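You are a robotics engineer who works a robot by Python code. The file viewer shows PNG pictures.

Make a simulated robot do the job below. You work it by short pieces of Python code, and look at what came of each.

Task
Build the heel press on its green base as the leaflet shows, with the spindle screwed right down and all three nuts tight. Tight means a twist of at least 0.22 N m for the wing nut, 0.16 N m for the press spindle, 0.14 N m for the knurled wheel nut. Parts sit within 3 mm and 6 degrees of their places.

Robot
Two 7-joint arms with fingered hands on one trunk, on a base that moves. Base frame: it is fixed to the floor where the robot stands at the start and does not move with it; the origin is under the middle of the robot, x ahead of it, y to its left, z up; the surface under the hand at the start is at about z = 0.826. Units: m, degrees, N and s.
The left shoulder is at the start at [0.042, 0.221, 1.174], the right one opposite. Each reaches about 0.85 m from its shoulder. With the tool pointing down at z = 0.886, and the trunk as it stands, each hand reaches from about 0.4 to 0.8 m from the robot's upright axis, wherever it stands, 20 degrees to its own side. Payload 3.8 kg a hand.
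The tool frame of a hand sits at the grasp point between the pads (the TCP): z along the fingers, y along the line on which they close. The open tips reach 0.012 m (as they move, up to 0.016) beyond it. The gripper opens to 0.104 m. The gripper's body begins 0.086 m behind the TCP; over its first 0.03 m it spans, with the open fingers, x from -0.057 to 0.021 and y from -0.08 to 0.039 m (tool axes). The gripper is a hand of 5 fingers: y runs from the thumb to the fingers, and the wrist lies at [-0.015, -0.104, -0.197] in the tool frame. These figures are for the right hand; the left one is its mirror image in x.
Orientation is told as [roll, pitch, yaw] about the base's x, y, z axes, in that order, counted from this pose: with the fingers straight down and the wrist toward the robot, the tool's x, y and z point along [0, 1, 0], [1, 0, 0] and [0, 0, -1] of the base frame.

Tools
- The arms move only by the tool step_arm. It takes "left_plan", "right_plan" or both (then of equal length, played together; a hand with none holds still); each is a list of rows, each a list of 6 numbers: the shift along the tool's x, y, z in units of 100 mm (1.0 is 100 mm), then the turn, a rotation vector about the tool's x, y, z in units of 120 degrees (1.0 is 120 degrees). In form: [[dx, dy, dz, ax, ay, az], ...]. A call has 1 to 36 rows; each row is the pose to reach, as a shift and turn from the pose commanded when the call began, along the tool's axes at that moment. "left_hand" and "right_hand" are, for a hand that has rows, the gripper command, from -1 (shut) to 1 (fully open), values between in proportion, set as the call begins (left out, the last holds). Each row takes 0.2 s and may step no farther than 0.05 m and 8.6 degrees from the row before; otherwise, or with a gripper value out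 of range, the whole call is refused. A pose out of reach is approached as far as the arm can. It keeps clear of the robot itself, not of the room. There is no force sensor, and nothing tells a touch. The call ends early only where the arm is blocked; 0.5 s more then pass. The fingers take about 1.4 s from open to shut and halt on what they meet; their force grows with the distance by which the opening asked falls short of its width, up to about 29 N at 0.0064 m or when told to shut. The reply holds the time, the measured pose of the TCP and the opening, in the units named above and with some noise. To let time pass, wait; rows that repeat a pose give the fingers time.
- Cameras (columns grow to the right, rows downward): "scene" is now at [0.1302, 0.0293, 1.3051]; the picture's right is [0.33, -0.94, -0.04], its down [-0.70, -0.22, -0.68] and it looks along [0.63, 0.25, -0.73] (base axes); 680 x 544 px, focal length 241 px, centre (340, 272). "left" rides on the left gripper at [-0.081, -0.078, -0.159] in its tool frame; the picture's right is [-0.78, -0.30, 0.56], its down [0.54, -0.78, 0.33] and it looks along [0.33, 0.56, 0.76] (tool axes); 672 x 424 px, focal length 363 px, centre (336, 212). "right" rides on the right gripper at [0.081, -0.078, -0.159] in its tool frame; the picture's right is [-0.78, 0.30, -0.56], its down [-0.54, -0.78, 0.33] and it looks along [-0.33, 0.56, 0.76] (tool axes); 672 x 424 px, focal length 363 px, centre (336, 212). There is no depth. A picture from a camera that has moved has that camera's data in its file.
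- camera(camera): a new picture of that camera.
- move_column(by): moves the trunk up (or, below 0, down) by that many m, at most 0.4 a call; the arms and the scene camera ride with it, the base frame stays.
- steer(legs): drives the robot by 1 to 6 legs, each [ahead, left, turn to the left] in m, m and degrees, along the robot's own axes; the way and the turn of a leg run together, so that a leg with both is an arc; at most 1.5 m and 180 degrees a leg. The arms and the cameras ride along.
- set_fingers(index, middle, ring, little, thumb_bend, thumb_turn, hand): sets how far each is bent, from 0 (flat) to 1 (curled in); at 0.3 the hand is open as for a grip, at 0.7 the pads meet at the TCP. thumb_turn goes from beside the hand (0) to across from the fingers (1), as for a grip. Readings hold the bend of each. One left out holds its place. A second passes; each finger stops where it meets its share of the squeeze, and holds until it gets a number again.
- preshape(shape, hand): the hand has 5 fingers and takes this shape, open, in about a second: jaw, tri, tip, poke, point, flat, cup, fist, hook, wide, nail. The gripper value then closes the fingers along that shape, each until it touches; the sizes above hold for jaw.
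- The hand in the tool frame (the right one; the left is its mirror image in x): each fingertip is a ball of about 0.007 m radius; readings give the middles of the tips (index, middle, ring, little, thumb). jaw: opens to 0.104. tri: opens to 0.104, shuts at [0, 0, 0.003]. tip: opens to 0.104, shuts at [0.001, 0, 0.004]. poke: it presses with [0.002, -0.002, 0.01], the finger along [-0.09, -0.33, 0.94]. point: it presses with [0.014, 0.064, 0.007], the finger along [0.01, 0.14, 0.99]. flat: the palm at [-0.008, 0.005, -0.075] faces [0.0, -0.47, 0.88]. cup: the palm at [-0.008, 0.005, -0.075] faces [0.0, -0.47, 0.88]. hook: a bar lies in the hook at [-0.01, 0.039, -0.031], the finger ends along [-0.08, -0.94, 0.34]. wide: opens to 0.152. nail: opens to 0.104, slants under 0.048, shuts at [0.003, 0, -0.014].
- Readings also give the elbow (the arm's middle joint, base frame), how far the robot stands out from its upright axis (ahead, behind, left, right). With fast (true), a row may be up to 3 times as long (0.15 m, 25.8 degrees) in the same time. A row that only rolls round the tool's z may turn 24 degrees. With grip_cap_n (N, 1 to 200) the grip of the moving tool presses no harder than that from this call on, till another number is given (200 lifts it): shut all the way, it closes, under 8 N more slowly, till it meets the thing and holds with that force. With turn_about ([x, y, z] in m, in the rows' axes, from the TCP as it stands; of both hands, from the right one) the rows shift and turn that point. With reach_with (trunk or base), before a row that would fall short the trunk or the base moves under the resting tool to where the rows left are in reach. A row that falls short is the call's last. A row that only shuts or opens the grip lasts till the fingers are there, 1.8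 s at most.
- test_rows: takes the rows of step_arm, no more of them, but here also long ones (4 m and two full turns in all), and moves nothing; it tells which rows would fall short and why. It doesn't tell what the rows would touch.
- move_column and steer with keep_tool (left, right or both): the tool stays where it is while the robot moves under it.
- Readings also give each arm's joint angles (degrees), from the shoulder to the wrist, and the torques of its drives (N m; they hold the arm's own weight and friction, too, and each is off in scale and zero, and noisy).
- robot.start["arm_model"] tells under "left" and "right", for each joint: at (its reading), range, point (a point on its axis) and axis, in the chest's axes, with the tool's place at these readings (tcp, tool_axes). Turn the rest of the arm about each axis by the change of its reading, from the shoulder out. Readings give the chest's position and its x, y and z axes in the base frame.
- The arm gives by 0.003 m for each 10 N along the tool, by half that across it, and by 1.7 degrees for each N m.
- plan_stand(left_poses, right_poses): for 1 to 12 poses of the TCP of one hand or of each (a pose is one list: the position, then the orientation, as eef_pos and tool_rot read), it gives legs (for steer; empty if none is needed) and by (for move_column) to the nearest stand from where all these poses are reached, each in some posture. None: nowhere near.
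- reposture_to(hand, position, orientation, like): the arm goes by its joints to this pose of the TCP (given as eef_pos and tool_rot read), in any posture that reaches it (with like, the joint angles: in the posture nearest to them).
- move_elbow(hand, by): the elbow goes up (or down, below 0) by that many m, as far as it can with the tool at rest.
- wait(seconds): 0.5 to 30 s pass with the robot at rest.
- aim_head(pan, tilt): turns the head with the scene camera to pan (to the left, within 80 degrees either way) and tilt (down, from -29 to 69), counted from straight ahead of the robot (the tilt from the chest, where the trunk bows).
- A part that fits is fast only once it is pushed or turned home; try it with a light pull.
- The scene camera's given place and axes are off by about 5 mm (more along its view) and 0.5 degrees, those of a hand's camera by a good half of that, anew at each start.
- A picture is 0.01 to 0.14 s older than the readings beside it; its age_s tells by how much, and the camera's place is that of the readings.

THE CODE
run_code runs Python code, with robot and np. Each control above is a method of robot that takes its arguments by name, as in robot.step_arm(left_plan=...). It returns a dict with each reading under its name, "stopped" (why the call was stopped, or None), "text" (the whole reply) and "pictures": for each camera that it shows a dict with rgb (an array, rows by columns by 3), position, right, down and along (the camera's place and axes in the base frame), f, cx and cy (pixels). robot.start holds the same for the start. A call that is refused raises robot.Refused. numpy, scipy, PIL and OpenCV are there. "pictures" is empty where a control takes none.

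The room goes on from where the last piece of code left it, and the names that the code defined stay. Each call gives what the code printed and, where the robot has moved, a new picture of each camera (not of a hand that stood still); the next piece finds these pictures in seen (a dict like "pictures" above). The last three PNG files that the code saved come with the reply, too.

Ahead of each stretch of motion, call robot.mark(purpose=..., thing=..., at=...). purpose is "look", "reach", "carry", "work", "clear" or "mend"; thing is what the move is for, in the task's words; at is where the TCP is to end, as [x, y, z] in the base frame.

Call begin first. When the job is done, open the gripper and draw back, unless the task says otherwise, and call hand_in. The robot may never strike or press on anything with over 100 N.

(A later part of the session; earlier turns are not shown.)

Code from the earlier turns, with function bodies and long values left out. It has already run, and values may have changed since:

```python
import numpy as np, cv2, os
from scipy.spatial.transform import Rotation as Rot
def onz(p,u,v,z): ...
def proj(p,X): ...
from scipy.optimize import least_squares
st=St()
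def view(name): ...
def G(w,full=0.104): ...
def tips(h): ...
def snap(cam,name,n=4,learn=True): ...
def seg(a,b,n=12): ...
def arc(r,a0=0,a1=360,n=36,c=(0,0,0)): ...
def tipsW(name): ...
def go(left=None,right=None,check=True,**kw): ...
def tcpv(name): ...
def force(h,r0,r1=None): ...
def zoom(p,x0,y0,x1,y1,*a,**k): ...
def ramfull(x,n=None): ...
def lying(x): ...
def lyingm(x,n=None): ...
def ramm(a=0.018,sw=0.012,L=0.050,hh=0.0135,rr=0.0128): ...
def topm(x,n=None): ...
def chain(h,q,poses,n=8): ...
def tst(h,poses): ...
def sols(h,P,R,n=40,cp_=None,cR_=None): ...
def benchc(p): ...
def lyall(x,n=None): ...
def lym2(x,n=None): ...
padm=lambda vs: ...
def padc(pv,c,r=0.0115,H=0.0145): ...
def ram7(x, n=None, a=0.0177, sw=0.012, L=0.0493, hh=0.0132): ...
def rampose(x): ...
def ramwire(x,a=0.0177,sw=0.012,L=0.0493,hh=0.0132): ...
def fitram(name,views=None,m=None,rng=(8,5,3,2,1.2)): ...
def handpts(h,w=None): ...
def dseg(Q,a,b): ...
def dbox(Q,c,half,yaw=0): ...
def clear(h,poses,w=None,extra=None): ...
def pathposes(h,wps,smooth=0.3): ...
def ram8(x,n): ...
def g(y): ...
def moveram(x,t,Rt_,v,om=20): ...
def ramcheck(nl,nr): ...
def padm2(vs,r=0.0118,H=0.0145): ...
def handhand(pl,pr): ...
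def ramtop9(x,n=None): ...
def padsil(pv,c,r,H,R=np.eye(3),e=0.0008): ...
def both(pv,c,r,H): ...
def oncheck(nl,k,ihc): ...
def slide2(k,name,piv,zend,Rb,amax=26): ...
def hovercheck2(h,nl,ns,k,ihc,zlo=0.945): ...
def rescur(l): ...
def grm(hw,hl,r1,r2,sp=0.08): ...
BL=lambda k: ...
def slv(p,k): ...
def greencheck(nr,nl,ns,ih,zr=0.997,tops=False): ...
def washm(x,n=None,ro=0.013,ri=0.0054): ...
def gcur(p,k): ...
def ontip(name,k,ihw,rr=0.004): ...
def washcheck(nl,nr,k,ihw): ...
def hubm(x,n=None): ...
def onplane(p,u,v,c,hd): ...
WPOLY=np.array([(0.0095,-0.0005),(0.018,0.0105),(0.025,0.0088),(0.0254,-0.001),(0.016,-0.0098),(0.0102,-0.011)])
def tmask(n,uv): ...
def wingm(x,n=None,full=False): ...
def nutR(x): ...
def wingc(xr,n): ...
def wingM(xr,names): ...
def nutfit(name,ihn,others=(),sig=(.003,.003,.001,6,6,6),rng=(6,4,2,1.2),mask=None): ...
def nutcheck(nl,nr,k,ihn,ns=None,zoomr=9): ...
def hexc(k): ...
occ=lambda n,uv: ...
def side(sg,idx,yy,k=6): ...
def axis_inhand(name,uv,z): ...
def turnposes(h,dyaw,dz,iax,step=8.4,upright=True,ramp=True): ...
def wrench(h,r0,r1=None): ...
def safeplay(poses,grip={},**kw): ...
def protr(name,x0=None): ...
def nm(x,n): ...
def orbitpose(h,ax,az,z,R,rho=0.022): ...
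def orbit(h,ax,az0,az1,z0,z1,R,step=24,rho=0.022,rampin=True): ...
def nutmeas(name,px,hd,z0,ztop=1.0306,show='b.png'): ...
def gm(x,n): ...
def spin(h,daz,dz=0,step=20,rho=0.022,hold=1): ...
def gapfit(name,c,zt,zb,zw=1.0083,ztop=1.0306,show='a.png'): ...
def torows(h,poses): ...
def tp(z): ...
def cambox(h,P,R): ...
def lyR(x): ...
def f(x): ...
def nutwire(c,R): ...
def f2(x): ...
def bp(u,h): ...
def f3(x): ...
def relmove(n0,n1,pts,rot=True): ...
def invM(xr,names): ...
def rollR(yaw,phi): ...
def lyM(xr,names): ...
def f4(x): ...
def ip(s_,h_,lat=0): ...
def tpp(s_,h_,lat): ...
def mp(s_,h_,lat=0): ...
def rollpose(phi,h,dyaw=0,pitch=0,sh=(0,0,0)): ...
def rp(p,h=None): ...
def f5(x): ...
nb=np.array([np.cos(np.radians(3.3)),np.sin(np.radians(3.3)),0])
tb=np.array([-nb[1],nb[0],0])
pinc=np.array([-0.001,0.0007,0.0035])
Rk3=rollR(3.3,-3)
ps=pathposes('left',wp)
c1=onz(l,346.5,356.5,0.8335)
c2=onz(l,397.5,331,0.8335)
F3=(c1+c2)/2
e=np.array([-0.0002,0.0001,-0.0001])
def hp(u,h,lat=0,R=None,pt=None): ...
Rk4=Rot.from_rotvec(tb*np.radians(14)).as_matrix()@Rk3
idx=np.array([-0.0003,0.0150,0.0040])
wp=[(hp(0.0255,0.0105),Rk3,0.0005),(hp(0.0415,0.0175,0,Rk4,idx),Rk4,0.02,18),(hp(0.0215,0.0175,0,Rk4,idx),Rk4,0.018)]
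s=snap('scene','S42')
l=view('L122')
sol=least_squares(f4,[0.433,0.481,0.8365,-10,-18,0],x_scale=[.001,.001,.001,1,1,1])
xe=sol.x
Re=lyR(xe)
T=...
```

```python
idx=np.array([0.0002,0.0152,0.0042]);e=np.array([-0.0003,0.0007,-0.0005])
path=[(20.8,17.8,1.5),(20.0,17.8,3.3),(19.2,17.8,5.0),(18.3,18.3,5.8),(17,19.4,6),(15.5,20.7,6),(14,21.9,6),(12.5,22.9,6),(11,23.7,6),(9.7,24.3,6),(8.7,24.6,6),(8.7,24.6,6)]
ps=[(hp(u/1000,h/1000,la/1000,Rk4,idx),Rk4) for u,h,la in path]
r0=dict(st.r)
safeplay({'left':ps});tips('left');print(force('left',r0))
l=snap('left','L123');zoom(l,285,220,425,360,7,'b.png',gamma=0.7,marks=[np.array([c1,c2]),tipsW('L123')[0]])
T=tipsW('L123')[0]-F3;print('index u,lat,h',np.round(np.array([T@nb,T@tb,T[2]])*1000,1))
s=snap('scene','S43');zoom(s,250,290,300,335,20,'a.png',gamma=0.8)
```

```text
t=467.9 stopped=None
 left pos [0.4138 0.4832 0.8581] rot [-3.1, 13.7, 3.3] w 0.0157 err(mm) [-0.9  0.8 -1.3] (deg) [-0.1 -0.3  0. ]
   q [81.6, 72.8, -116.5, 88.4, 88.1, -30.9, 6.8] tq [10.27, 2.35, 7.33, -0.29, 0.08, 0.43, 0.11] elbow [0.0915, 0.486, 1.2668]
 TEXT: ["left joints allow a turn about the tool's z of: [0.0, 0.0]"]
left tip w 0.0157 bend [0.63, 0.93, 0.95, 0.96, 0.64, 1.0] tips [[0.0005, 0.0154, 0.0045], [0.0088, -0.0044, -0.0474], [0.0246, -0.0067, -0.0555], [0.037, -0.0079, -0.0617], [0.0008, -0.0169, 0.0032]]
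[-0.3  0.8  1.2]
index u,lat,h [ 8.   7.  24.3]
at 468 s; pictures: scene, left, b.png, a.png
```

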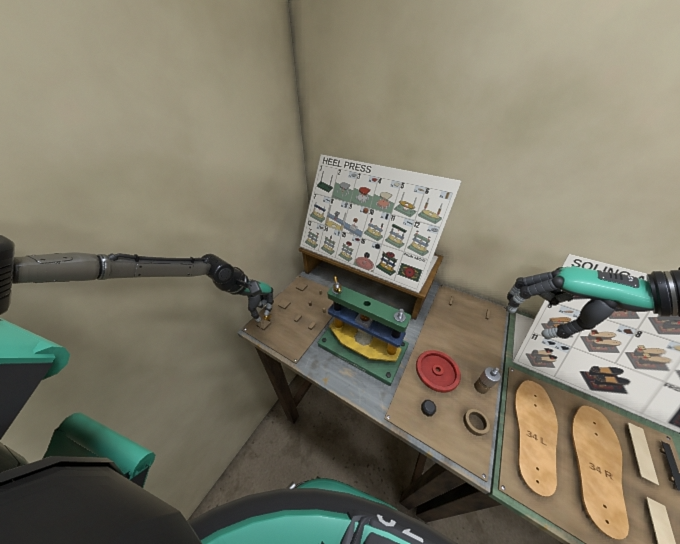

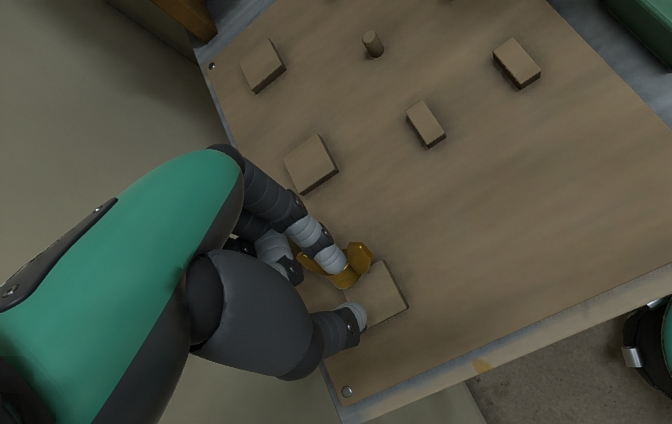

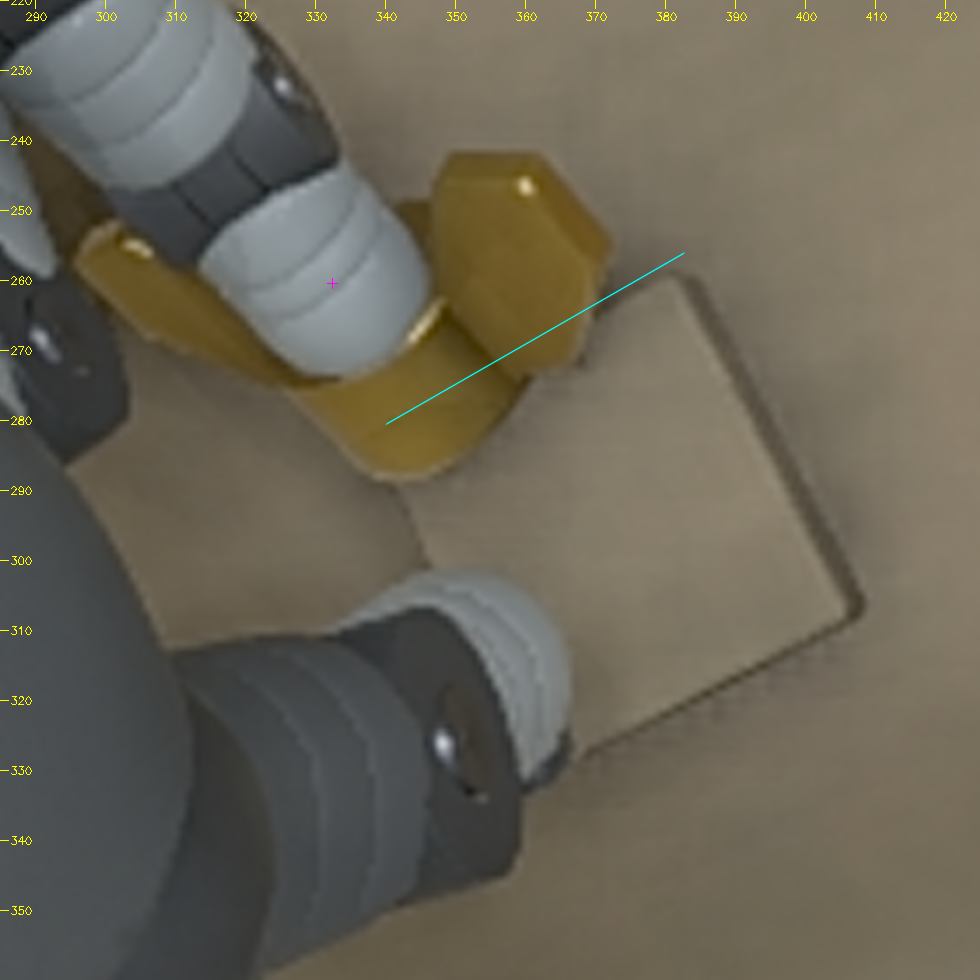

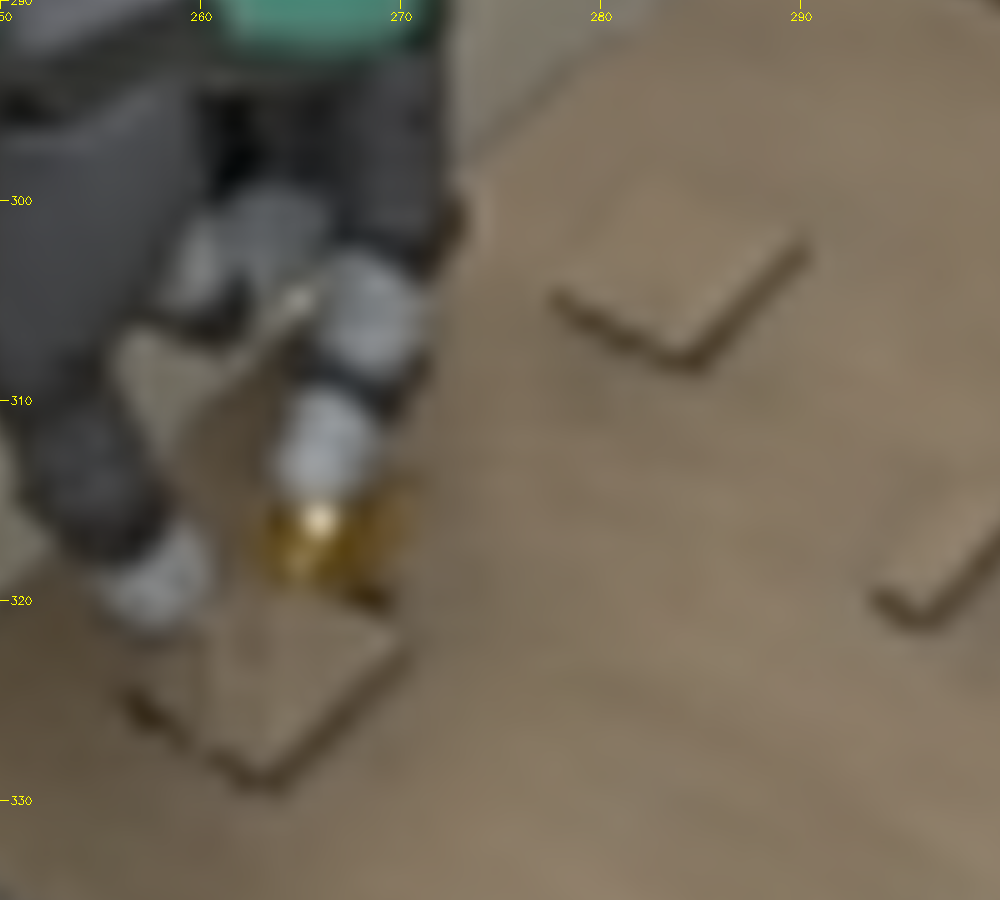

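```python
l=view('L123')
ob4=[((18,10.5),(347.5,246.5),1),((25,8.8),(360,246.5),1),((25.4,-1),(370.5,258),1),((16,-9.8),(365.5,272),1),((9.9,-0.3),(348,262),1),((10,-11),(359,273.5),1),((18,10.5),(305,255),-1),((25,8.8),(296,257.5),-1),((25.4,-1),(305,268),-1),((16,-9.8),(322,274),-1)]
def f6(x):
    R=lyR(x);sy=np.sign(R[2,1]);o=[]
    for (r_,z_),uv,sg in ob4: o+=list(proj(l,np.array(x[:3])+R@np.array([sg*r_,sy*1.7,z_])/1000)-uv)
    low=x[2]-0.012*R[2,2]-0.01*np.sqrt(1-R[2,2]**2)
    return np.r_[o,(low-0.8265)/0.001]
sol=least_squares(f6,[0.43,0.484,0.843,3,-15,45],x_scale=[.001,.001,.001,1,1,1],loss='soft_l1');xf=sol.x;print(np.round(xf,4),np.round(sol.fun,1));Rf_=lyR(xf)
zoom(l,285,220,395,310,10,'b.png',gamma=0.7,marks=nutwire(xf[:3],Rf_)+[tipsW('L123')[0]])
for nm_,p in [('top',xf[:3]),('bottom',xf[:3]+Rf_@[0,0,-0.012]),('index',tipsW('L123')[0])]:
    T=p-F3;print(nm_,np.round(np.array([T@nb,T@tb,T[2]])*1000,1))
print('index in nut',np.round((tipsW('L123')[0]-xf[:3])@Rf_*1000,1))
```

```text
[  0.4287   0.4868   0.8419 -19.3909 -18.1179  50.9997] [ 0.3 -0.2 -0.1  0.2  0.3  1.1  0.2 -0.7 -0.3 -0.7 -0.5  0.1 -3.2 -0.7
 -0.2  0.   0.3 -0.   2.5  1.8 -0.2]
top [ 9.5  8.8 15.4]
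bottom [1.4 9.1 6.6]
index [ 8.   7.  24.3]
index in nut [ 5.  -5.4  5.6]
at 468 s; pictures: b.png
```

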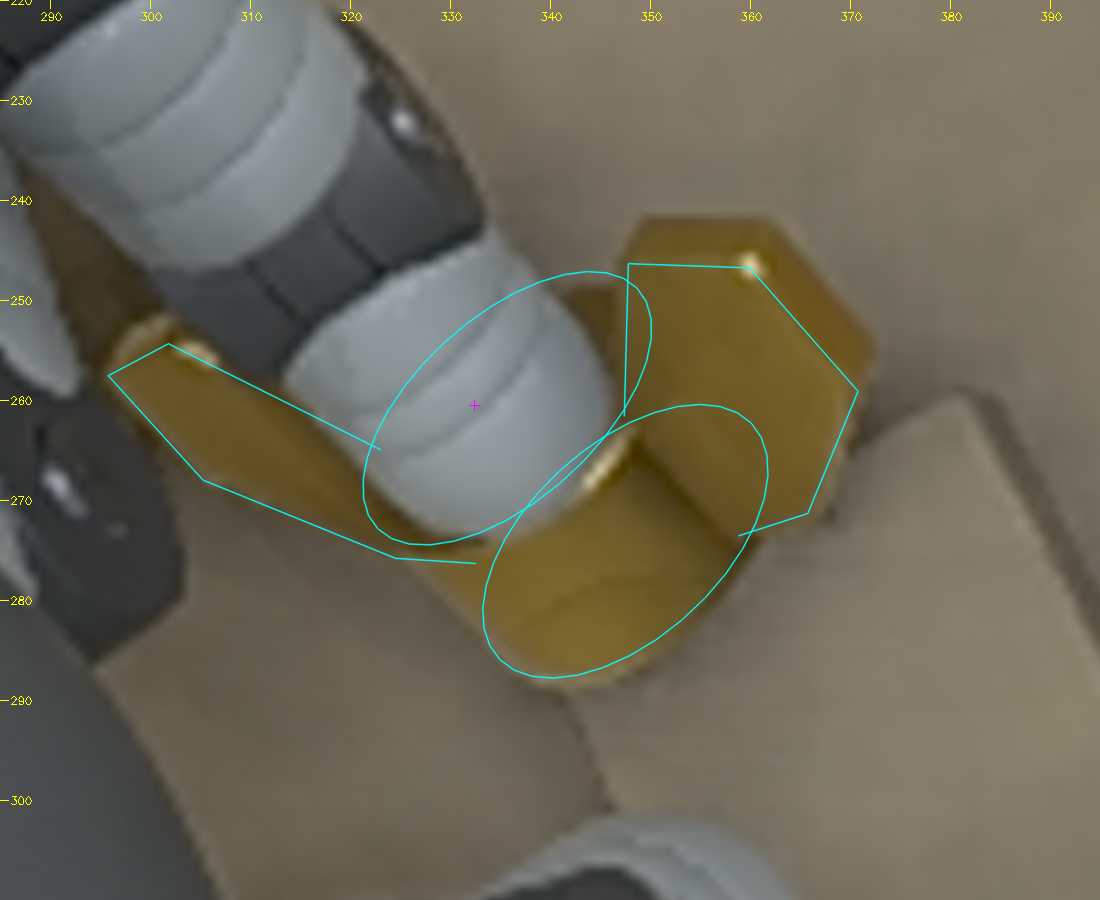

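```python
path=[(8.0,24.6,6.5),(7.2,24.5,7.2),(6.4,24.3,7.6),(5.8,24.0,7.8),(5.8,24.0,7.8)]
ps=[(hp(u/1000,h/1000,la/1000,Rk4,idx),Rk4) for u,h,la in path]
r1=dict(st.r)
safeplay({'left':ps});tips('left');print(force('left',r1))
l=snap('left','L124');zoom(l,285,215,395,305,10,'b.png',gamma=0.7,marks=[tipsW('L124')[0]])
T=tipsW('L124')[0]-F3;print('index u,lat,h',np.round(np.array([T@nb,T@tb,T[2]])*1000,1))
s=snap('scene','S44');zoom(s,250,290,300,335,20,'a.png',gamma=0.8)
```

```text
t=469.2 stopped=None
 left pos [0.4129 0.4849 0.8596] rot [-3.1, 13.7, 3.3] w 0.0161 err(mm) [1.2 0.9 0.8] (deg) [-0.1 -0.3  0. ]
   q [81.5, 73.2, -116.4, 88.4, 88.5, -30.8, 6.1] tq [9.98, 2.89, 7.15, -0.69, 0.02, 0.33, 0.04] elbow [0.088, 0.4887, 1.2657]
 TEXT: ["left joints allow a turn about the tool's z of: [0.0, 0.0]"]
left tip w 0.0161 bend [0.63, 0.93, 0.95, 0.96, 0.64, 1.0] tips [[0.0005, 0.0154, 0.0045], [0.0088, -0.0044, -0.0474], [0.0246, -0.0067, -0.0555], [0.037, -0.0079, -0.0617], [0.0008, -0.0169, 0.0032]]
[ 0.5 -0.8  0.2]
index u,lat,h [ 7.7  8.2 23.2]
at 469 s; pictures: scene, b.png, a.png
```

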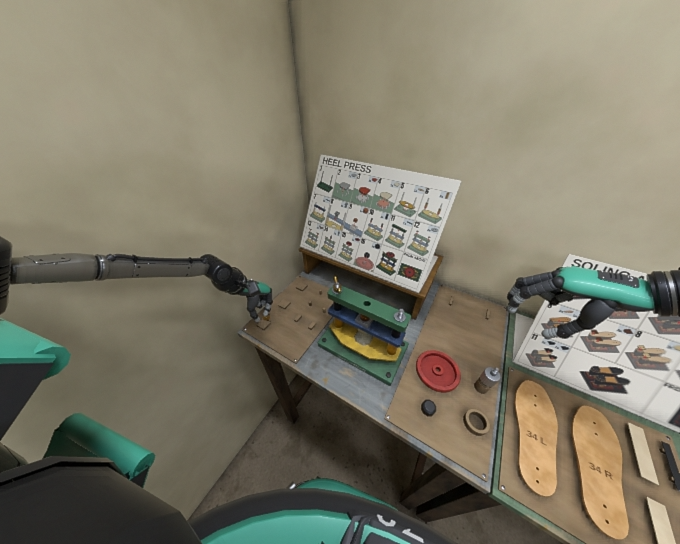

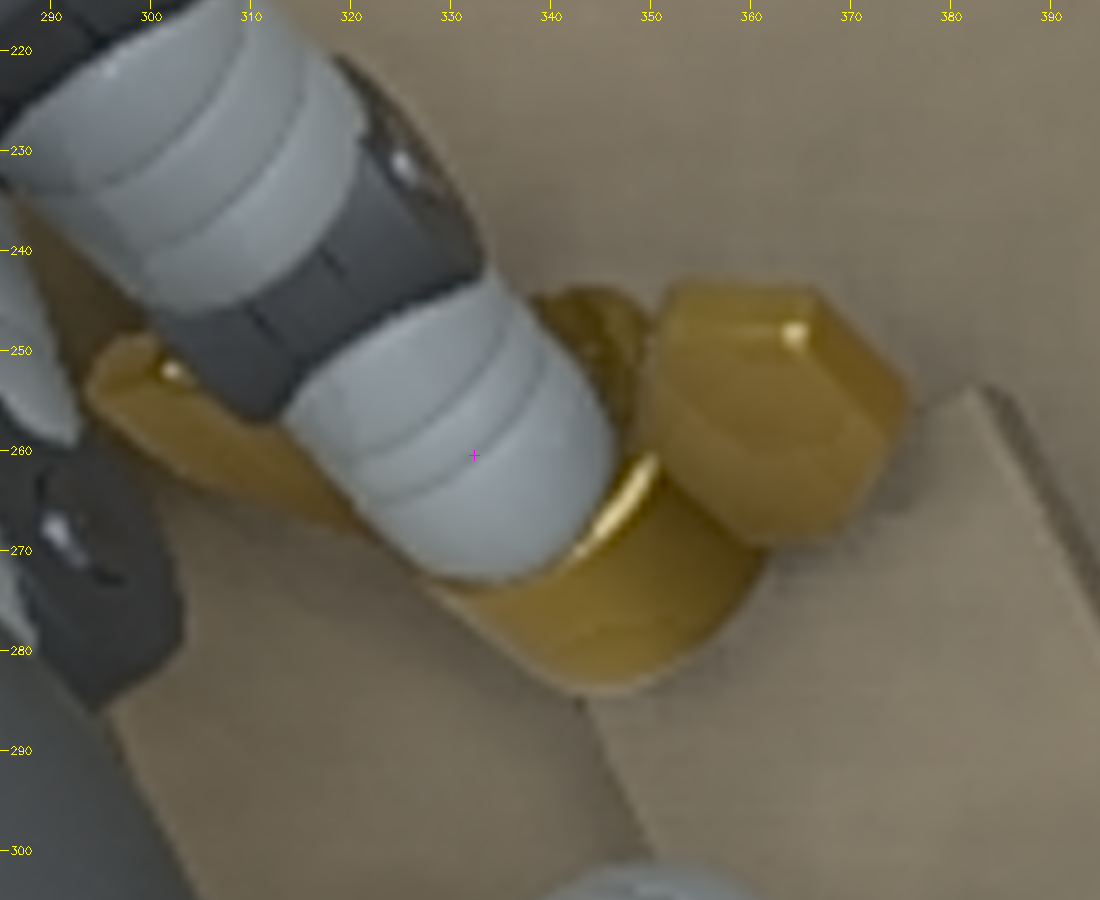

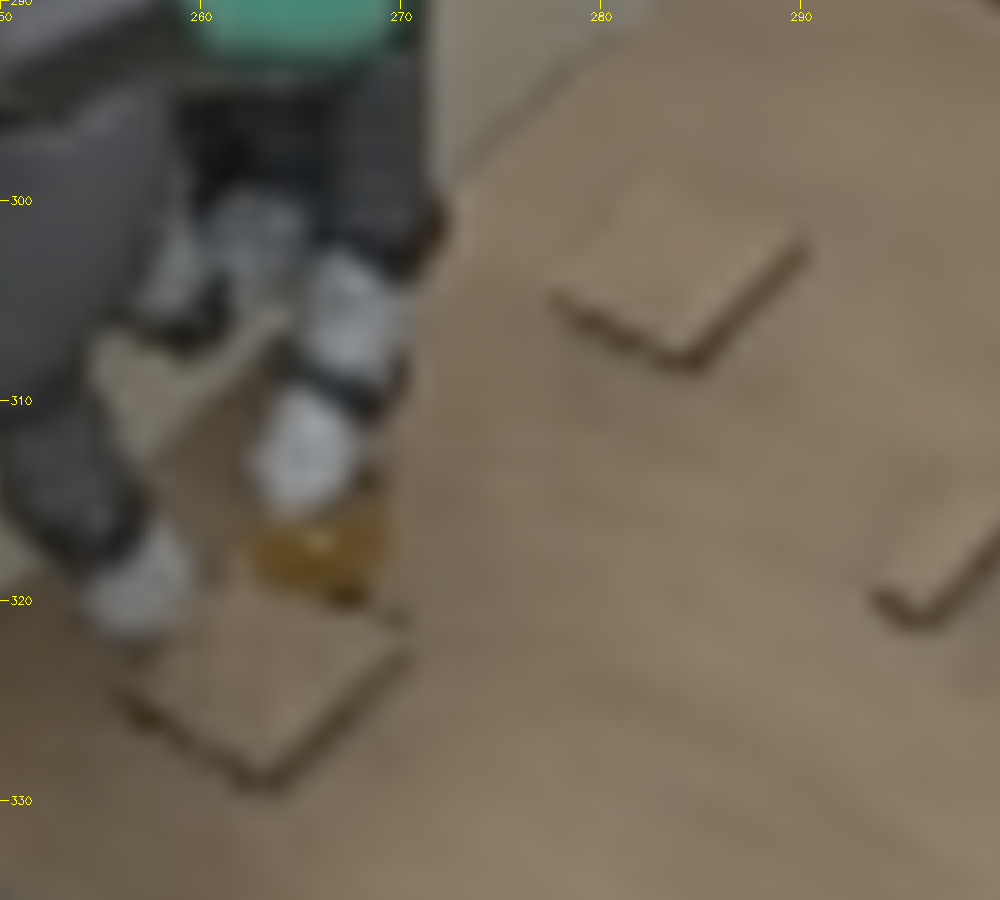

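```python
import inspect
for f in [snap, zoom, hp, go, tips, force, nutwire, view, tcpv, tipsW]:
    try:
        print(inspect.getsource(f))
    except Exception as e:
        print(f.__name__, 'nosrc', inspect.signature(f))
print(st.cmd['left'])
print({k:v for k,v in st.r.items() if k not in ('pictures','text')})
```

```text
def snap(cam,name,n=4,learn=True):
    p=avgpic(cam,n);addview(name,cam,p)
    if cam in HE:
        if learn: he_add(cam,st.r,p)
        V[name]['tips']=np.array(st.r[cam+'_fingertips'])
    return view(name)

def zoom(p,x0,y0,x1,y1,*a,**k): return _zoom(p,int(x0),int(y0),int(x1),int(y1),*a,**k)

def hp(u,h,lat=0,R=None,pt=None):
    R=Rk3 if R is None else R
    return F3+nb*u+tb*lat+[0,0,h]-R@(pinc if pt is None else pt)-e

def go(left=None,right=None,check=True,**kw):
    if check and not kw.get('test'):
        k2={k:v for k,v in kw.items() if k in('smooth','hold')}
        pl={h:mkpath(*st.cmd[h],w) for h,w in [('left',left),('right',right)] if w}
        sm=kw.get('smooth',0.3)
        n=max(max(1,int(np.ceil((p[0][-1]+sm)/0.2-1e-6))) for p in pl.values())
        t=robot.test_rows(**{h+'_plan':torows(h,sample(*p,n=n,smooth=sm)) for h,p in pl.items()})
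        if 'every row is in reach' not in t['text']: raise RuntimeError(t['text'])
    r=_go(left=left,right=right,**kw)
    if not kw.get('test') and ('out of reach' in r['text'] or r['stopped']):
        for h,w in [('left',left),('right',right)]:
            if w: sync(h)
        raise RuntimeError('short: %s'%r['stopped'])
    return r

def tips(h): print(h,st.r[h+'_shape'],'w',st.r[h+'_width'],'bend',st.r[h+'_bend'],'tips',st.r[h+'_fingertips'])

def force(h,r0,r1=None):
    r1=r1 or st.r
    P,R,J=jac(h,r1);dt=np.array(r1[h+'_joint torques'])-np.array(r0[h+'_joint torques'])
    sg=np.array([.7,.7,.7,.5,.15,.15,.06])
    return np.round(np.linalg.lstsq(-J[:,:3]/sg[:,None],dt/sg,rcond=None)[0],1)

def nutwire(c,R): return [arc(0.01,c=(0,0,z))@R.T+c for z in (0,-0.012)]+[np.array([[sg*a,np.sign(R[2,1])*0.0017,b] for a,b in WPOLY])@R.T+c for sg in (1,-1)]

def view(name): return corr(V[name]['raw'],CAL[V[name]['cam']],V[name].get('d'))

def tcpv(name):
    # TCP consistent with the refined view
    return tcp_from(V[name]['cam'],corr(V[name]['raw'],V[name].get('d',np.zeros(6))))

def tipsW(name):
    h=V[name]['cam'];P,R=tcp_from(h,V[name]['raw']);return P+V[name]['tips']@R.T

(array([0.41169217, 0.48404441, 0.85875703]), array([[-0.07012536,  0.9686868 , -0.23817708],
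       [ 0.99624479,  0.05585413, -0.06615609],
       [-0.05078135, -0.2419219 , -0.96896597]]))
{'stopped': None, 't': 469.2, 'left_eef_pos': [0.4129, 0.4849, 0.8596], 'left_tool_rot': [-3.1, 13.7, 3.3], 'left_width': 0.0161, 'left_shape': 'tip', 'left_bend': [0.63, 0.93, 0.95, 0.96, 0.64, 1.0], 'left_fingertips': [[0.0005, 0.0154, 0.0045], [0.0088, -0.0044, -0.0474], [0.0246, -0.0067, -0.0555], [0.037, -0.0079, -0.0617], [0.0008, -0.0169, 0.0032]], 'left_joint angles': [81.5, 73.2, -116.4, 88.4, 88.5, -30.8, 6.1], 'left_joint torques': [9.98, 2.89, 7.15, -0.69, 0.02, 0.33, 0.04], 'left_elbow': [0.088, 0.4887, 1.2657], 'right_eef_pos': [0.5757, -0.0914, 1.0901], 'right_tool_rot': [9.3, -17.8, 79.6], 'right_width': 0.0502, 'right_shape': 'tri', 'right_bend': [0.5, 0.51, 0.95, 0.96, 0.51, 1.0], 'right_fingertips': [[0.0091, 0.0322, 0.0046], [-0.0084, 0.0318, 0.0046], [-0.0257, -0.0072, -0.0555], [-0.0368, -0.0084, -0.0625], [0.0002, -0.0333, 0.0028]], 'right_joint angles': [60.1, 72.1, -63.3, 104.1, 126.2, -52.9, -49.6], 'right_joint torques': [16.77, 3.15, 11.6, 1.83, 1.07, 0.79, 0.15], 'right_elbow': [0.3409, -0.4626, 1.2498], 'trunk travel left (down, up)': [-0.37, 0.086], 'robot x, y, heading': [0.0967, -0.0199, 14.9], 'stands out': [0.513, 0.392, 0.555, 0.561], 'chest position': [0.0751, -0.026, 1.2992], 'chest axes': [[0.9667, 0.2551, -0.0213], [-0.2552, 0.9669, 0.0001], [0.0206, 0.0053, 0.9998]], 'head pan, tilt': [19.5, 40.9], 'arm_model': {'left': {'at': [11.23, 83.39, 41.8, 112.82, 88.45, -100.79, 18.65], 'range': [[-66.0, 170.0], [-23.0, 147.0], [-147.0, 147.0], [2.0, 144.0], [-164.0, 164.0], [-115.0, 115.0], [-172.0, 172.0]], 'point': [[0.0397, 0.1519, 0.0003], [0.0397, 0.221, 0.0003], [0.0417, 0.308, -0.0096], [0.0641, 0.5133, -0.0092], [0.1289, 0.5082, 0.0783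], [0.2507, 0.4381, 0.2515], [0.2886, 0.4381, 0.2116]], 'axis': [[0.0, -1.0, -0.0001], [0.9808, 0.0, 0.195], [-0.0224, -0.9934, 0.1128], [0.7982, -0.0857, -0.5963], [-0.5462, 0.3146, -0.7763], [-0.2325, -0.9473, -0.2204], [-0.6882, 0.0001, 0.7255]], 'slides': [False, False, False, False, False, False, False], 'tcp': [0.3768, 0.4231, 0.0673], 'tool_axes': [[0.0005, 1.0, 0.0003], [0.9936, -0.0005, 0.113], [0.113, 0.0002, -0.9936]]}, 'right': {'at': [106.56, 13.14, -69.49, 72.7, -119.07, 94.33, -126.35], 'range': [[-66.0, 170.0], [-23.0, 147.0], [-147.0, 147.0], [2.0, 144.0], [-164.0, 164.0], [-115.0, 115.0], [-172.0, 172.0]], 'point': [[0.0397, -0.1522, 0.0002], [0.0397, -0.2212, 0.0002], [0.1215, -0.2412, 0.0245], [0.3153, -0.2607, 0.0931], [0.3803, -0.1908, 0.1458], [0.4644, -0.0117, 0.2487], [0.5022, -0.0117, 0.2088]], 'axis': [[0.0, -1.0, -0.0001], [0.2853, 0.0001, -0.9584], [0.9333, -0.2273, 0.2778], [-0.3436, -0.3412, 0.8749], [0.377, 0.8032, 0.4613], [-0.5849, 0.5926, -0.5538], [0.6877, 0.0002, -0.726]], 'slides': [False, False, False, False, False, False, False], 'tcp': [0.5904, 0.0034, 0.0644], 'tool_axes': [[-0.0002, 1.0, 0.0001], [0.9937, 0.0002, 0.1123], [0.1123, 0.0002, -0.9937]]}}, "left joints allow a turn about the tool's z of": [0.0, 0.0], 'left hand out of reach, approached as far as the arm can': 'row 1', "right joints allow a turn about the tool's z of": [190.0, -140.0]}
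at 469 s; pictures: none, as the robot has not moved
```

```python
pL=snap('left','L125',6);pS=snap('scene','S45',6)
from PIL import Image
Image.fromarray(pL['rgb'].astype(np.uint8)).save('full.png')
c=np.array([0.428,0.487,0.843])
u=proj(pL,c);print(u)
u=np.ravel(u)
zoom(pL,u[0]-70,u[1]-60,u[0]+70,u[1]+60,7,'a.png',gamma=0.8)
us=np.ravel(proj(pS,c));print(us)
zoom(pS,us[0]-35,us[1]-30,us[0]+35,us[1]+30,14,'b.png',gamma=0.8)
print(WPOLY, idx, e, pinc, F3, nb, tb)
```

```text
[335.46169202 260.03855464]
[265.83138839 314.87152691]
[[ 0.0095 -0.0005]
 [ 0.018   0.0105]
 [ 0.025   0.0088]
 [ 0.0254 -0.001 ]
 [ 0.016  -0.0098]
 [ 0.0102 -0.011 ]] [0.0002 0.0152 0.0042] [-0.0003  0.0007 -0.0005] [-0.001   0.0007  0.0035] [0.41976046 0.47739385 0.8265    ] [0.99834182 0.05756403 0.        ] [-0.05756403  0.99834182  0.        ]
at 469 s; pictures: full.png, a.png, b.png
```

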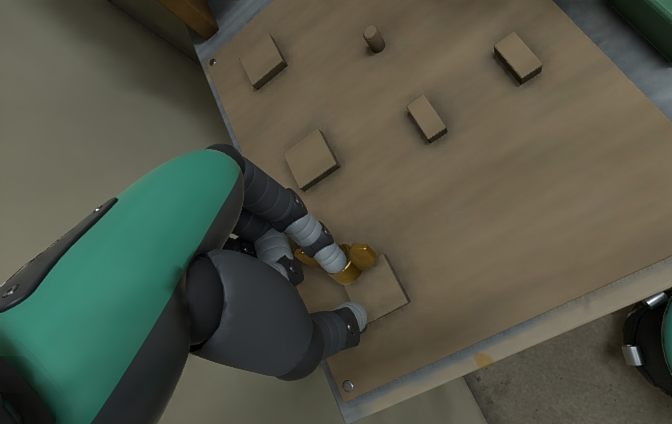

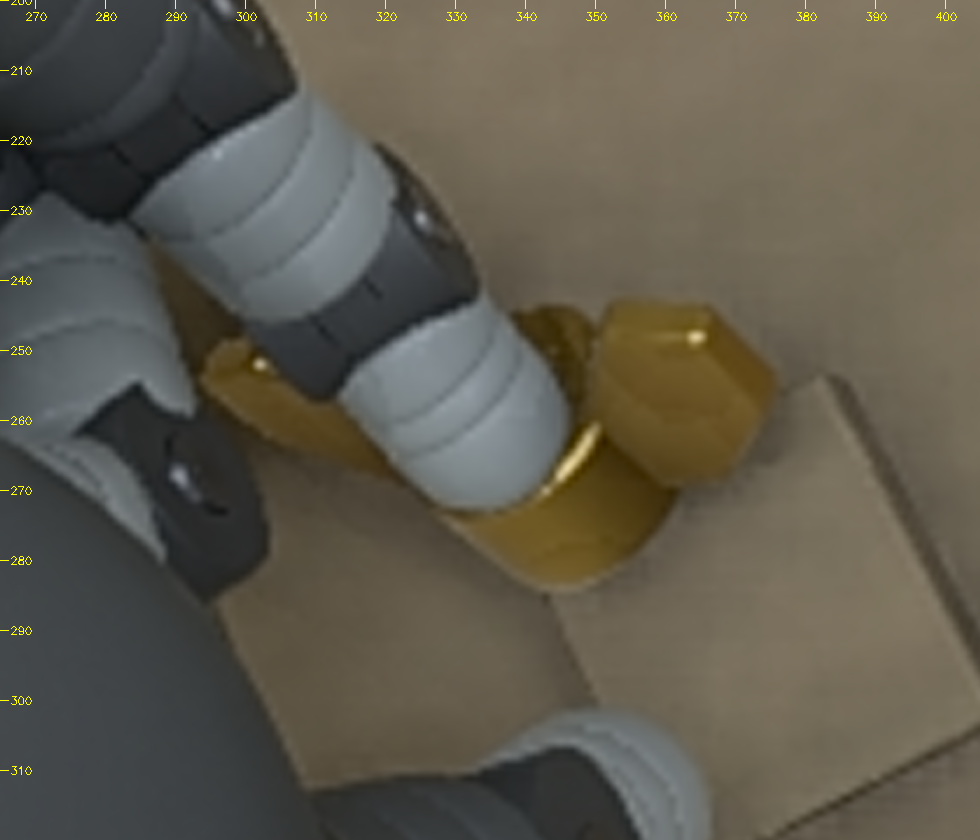

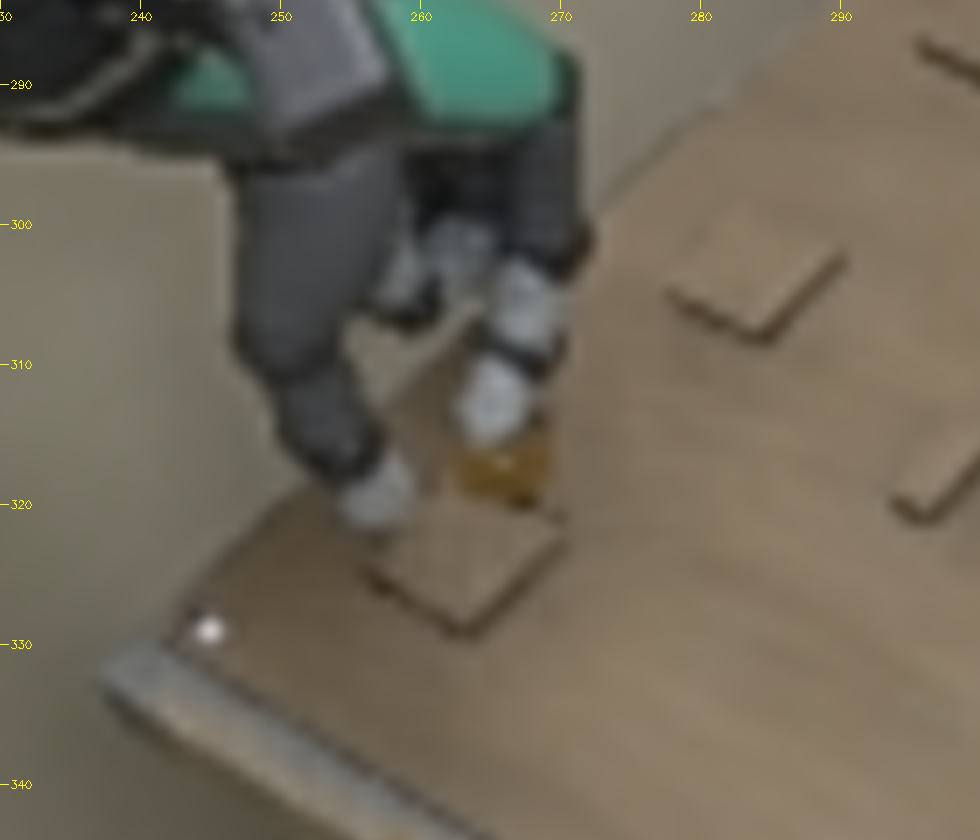

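```python
r0=dict(st.r)
P,R=st.cmd['left']
robot.mark(purpose='mend',thing='wing nut',at=list(map(float,P+nb*0.005+[0,0,-0.004])))
go(left=[(P+nb*0.0012+[0,0,-0.002],None,0.006),(P+nb*0.0045+[0,0,-0.0038],None,0.008)],check=False)
print(force('left',r0));tips('left')
pL=snap('left','L126',4);pS=snap('scene','S46',4)
zoom(pL,265,200,405,320,7,'a.png',gamma=0.8)
zoom(pS,230,285,300,345,14,'b.png',gamma=0.8)
```

```text
t=471.1 stopped=None
 left pos [0.4153 0.4866 0.8553] rot [-3.1, 13.8, 3.4] w 0.0176 err(mm) [-0.9  2.3  0.3] (deg) [-0.1 -0.2  0.1]
   q [80.8, 72.1, -116.2, 87.2, 89.1, -30.4, 5.7] tq [10.27, 1.8, 7.03, -0.75, -0.03, 0.44, 0.12] elbow [0.0945, 0.4866, 1.2643]
 TEXT: ["left joints allow a turn about the tool's z of: [0.0, 0.0]"]
[-1.2  0.3  1.3]
left tip w 0.0176 bend [0.63, 0.93, 0.95, 0.96, 0.64, 1.0] tips [[-0.0006, 0.0164, 0.004], [0.0088, -0.0044, -0.0474], [0.0246, -0.0067, -0.0555], [0.037, -0.0079, -0.0617], [0.0008, -0.0169, 0.0032]]
at 471 s; pictures: scene, left, a.png, b.png
```

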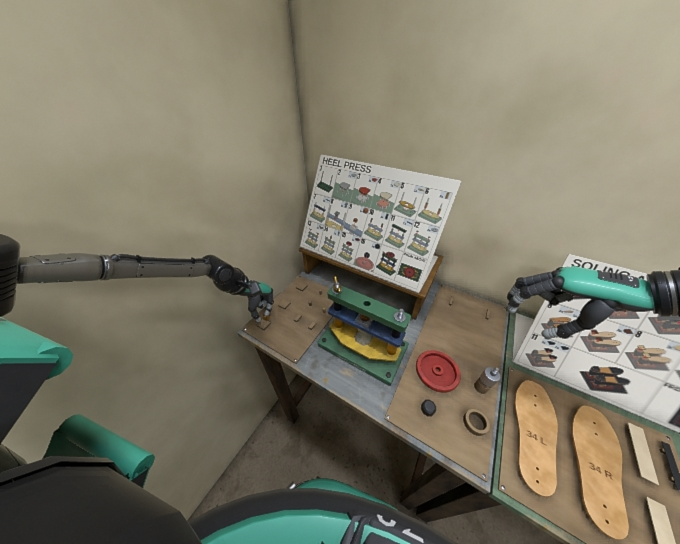

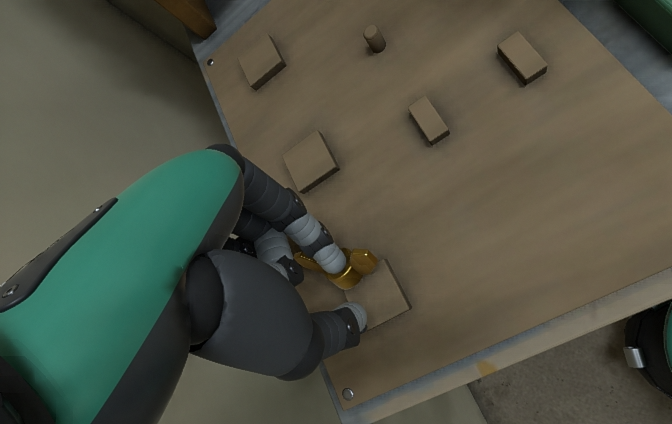

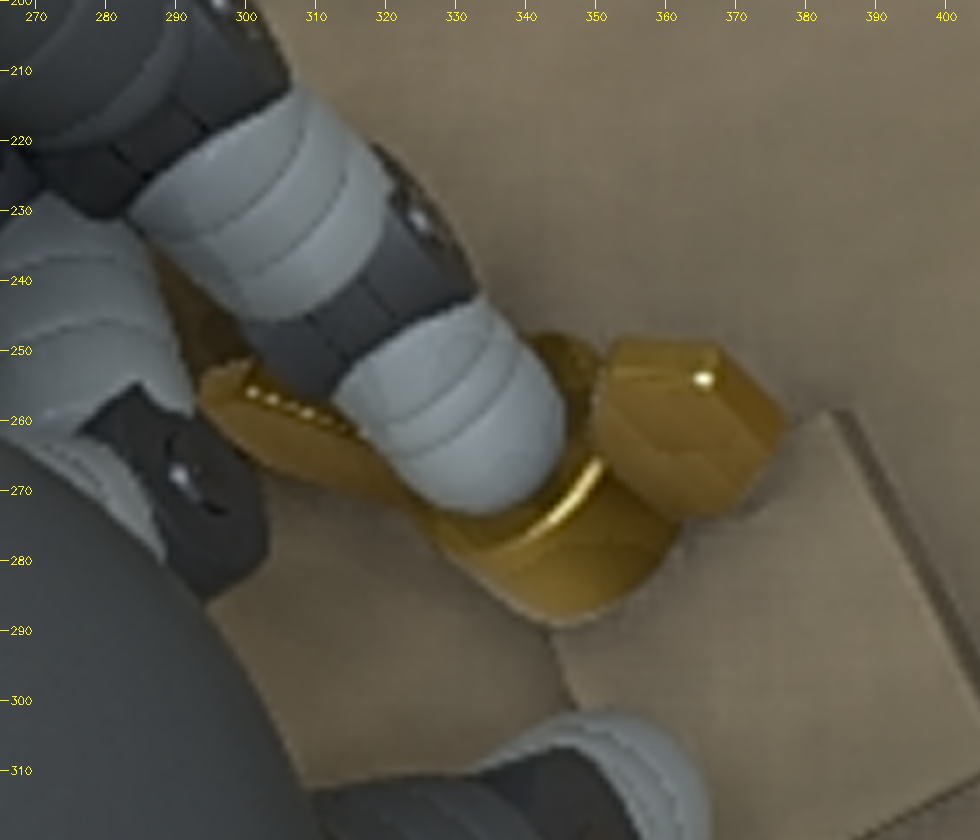

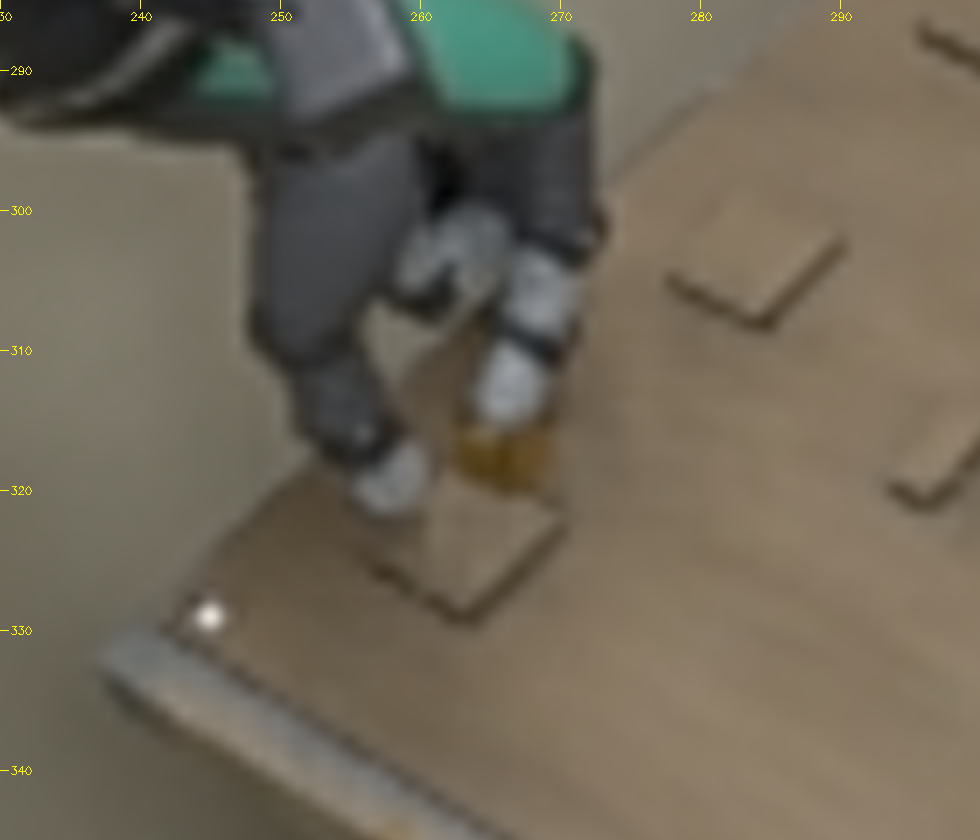

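```python
print(tipsW('L126')[0], tipsW('L125')[0], (tipsW('L126')[0]-F3)@np.stack([nb,tb,[0,0,1]],1))
zoom(pL,285,235,395,305,10,'a.png',gamma=0.7)
```

```text
[0.43005746 0.48456475 0.84679767] [0.42693158 0.48605157 0.8497164 ] [0.01069271 0.00656628 0.02029767]
at 471 s; pictures: a.png
```

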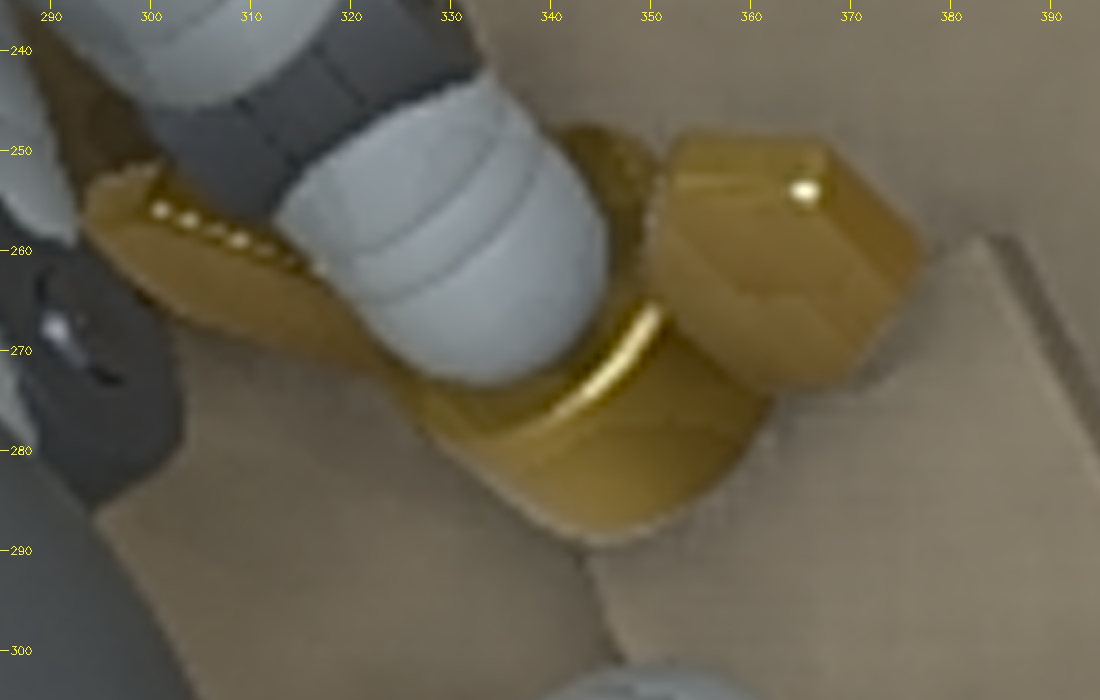

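```python
from scipy.optimize import least_squares
def leanR(th,sp,hd=3.3):
    # axis th above horizontal toward heading hd; x = near wing direction (-y), spin sp
    a=np.array([np.cos(np.radians(th))*np.cos(np.radians(hd)),np.cos(np.radians(th))*np.sin(np.radians(hd)),np.sin(np.radians(th))])
    w=np.array([np.sin(np.radians(hd)),-np.cos(np.radians(hd)),0]);f=np.cross(w,a)  # front/up
    x=w*np.cos(np.radians(sp))+f*np.sin(np.radians(sp));return np.stack([x,np.cross(a,x),a],1)
R_=leanR(52,24);print(R_)
t=-0.0017
pts=[([.018,t,.0105],(352.5,253)),([.018,-t,.0105],(353.5,248.5)),([.025,t,.0088],(365.5,254)),([.025,-t,.0088],(366.5,249)),([.0254,t,-.001],(374.5,264.5)),([.0254,-t,-.001],(377,259.5)),([.016,t,-.0098],(367,274)),
([-.018,t,.0105],(300.5,255.5)),([-.025,t,.0088],(293,256)),([-.0254,t,-.001],(303,266)),([-.016,t,-.0098],(318,271))]
top=np.array([(335,278.7),(340,277),(345,273.5),(350,266.5),(345,247.5),(349,250)]);bot=np.array([(345,289.3),(351,287.5),(357,283),(361,277)])
def res(x,p=pL):
    R=leanR(*x[3:6]);c=x[:3];o=[]
    for q,uv in pts:o+=list((proj(p,R@q+c)-uv)*0.6)
    for S,z in((top,0),(bot,-0.012)):
        cu=proj(p,arc(0.0097 if z==0 else 0.01,n=400,c=(0,0,z))@R.T+c)
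        o+=list(np.min(np.linalg.norm(cu[None]-S[:,None],axis=2),axis=1))
    low=(arc(0.01,n=200,c=(0,0,-0.012))@R.T+c)[:,2].min();o.append((low-0.8265)/0.0005)
    return np.array(o)
s=least_squares(res,np.r_[0.428,0.487,0.843,52,24,3.3],x_scale=[.001]*3+[1]*3);x=s.x
B=np.stack([nb,tb,[0,0,1]],1)
print(np.round(x,4),np.round((x[:3]-F3)@B*1e3,1),np.round(s.fun,1))
R=leanR(*x[3:]);c=x[:3]
print('wing low',[np.round((q[:,2].min()-0.8265)*1e3,1) for q in nutwire(c,R)])
print('block corner',np.round((onz(pL,383,259,0.8335)-F3)@B*1e3,1),np.round((onz(pL,343.5,291,0.8335)-F3)@B*1e3,1))
print('ball in nut frame',np.round((tipsW('L126')[0]-c)@R*1e3,1))
zoom(pL,285,235,395,305,10,'a.png',gamma=0.7,marks=nutwire(c,R)+[tipsW('L126')[0],seg(F3+tb*0.0147+[0,0,.007],F3-tb*0.0147+[0,0,.007],5)])
xlean=x
```

```text
[[-0.26739402  0.74210334  0.6146406 ]
 [-0.93048064 -0.3646228   0.03543995]
 [ 0.25041208 -0.56243474  0.78801075]]
[ 0.4279  0.4857  0.842  59.5057 24.8263 -2.58  ] [ 8.6  7.8 15.5] [ 0.2  0.8  0.7  0.1  0.4  1.   0.8  0.5  0.9  0.7  0.3  0.3  0.9  0.1
 -0.2  0.4  0.   1.2 -0.3  0.3  2.9  1.7  1.   1.3  1.4  1.   0.5  0.3
  0.3  0.6  0.6  0.4  0.2]
wing low [np.float64(10.4), np.float64(0.1), np.float64(9.0), np.float64(4.4)]
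block corner [ -0.7 -14.6   7. ] [-5.5 14.4  7. ]
ball in nut frame [ 1.1 -0.1  5.3]
at 471 s; pictures: a.png
```

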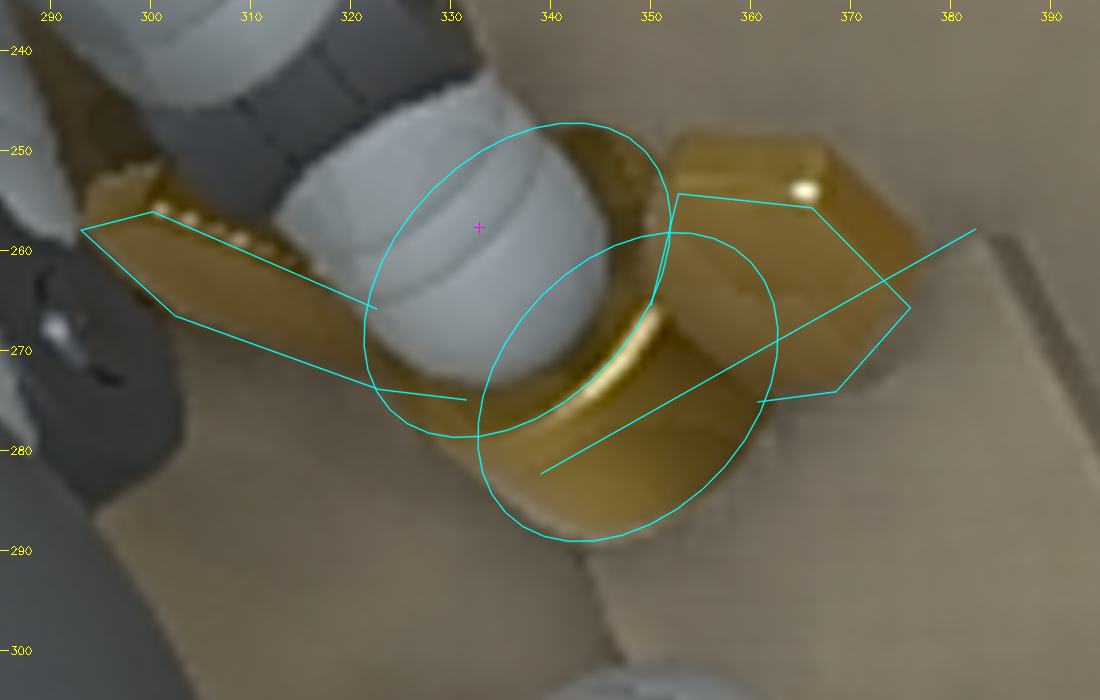

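```python
print(np.round(hp(0.0107,0.0203,0.0066,Rk4,idx)-st.cmd['left'][0],4))
W=[(12,7.5,25.5,0.02),(5,9,31,0.03),(-1.2,9.3,30.5,0.02),(-0.7,9.3,25,0.008),(2,9.3,19.8,0.008)]
robot.mark(purpose='mend',thing='wing nut',at=list(map(float,hp(0.002,0.0198,0.0093,Rk4,idx))))
go(left=[(hp(u/1e3,h/1e3,l/1e3,Rk4,idx),None,v) for u,l,h,v in W],check=False)
print(force('left',r0));tips('left')
pL=snap('left','L127',4);pS=snap('scene','S47',4)
print(np.round((tipsW('L127')[0]-F3)@B*1e3,1))
zoom(pL,265,190,405,310,7,'a.png',gamma=0.8)
zoom(pS,230,285,300,345,14,'b.png',gamma=0.8)
```

```text
[ 0.0005 -0.0012  0.0001]
t=474.1 stopped=None
 left pos [0.4083 0.4877 0.8549] rot [-2.7, 14.1, 3.5] w 0.0165 err(mm) [0.5 2.4 0.3] (deg) [0.3 0.1 0.1]
   q [83.0, 73.1, -119.1, 88.5, 88.3, -30.0, 6.5] tq [10.36, 1.68, 7.29, -0.64, 0.09, 0.54, 0.06] elbow [0.0902, 0.4866, 1.2712]
 TEXT: ["left joints allow a turn about the tool's z of: [0.0, 0.0]"]
[-1.5  0.5  1.1]
left tip w 0.0165 bend [0.63, 0.93, 0.95, 0.96, 0.64, 1.0] tips [[-0.0009, 0.0155, 0.0041], [0.0088, -0.0044, -0.0474], [0.0246, -0.0067, -0.0555], [0.037, -0.0079, -0.0617], [0.0008, -0.0169, 0.0032]]
[ 3.3  8.6 20.5]
at 474 s; pictures: scene, left, a.png, b.png
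```

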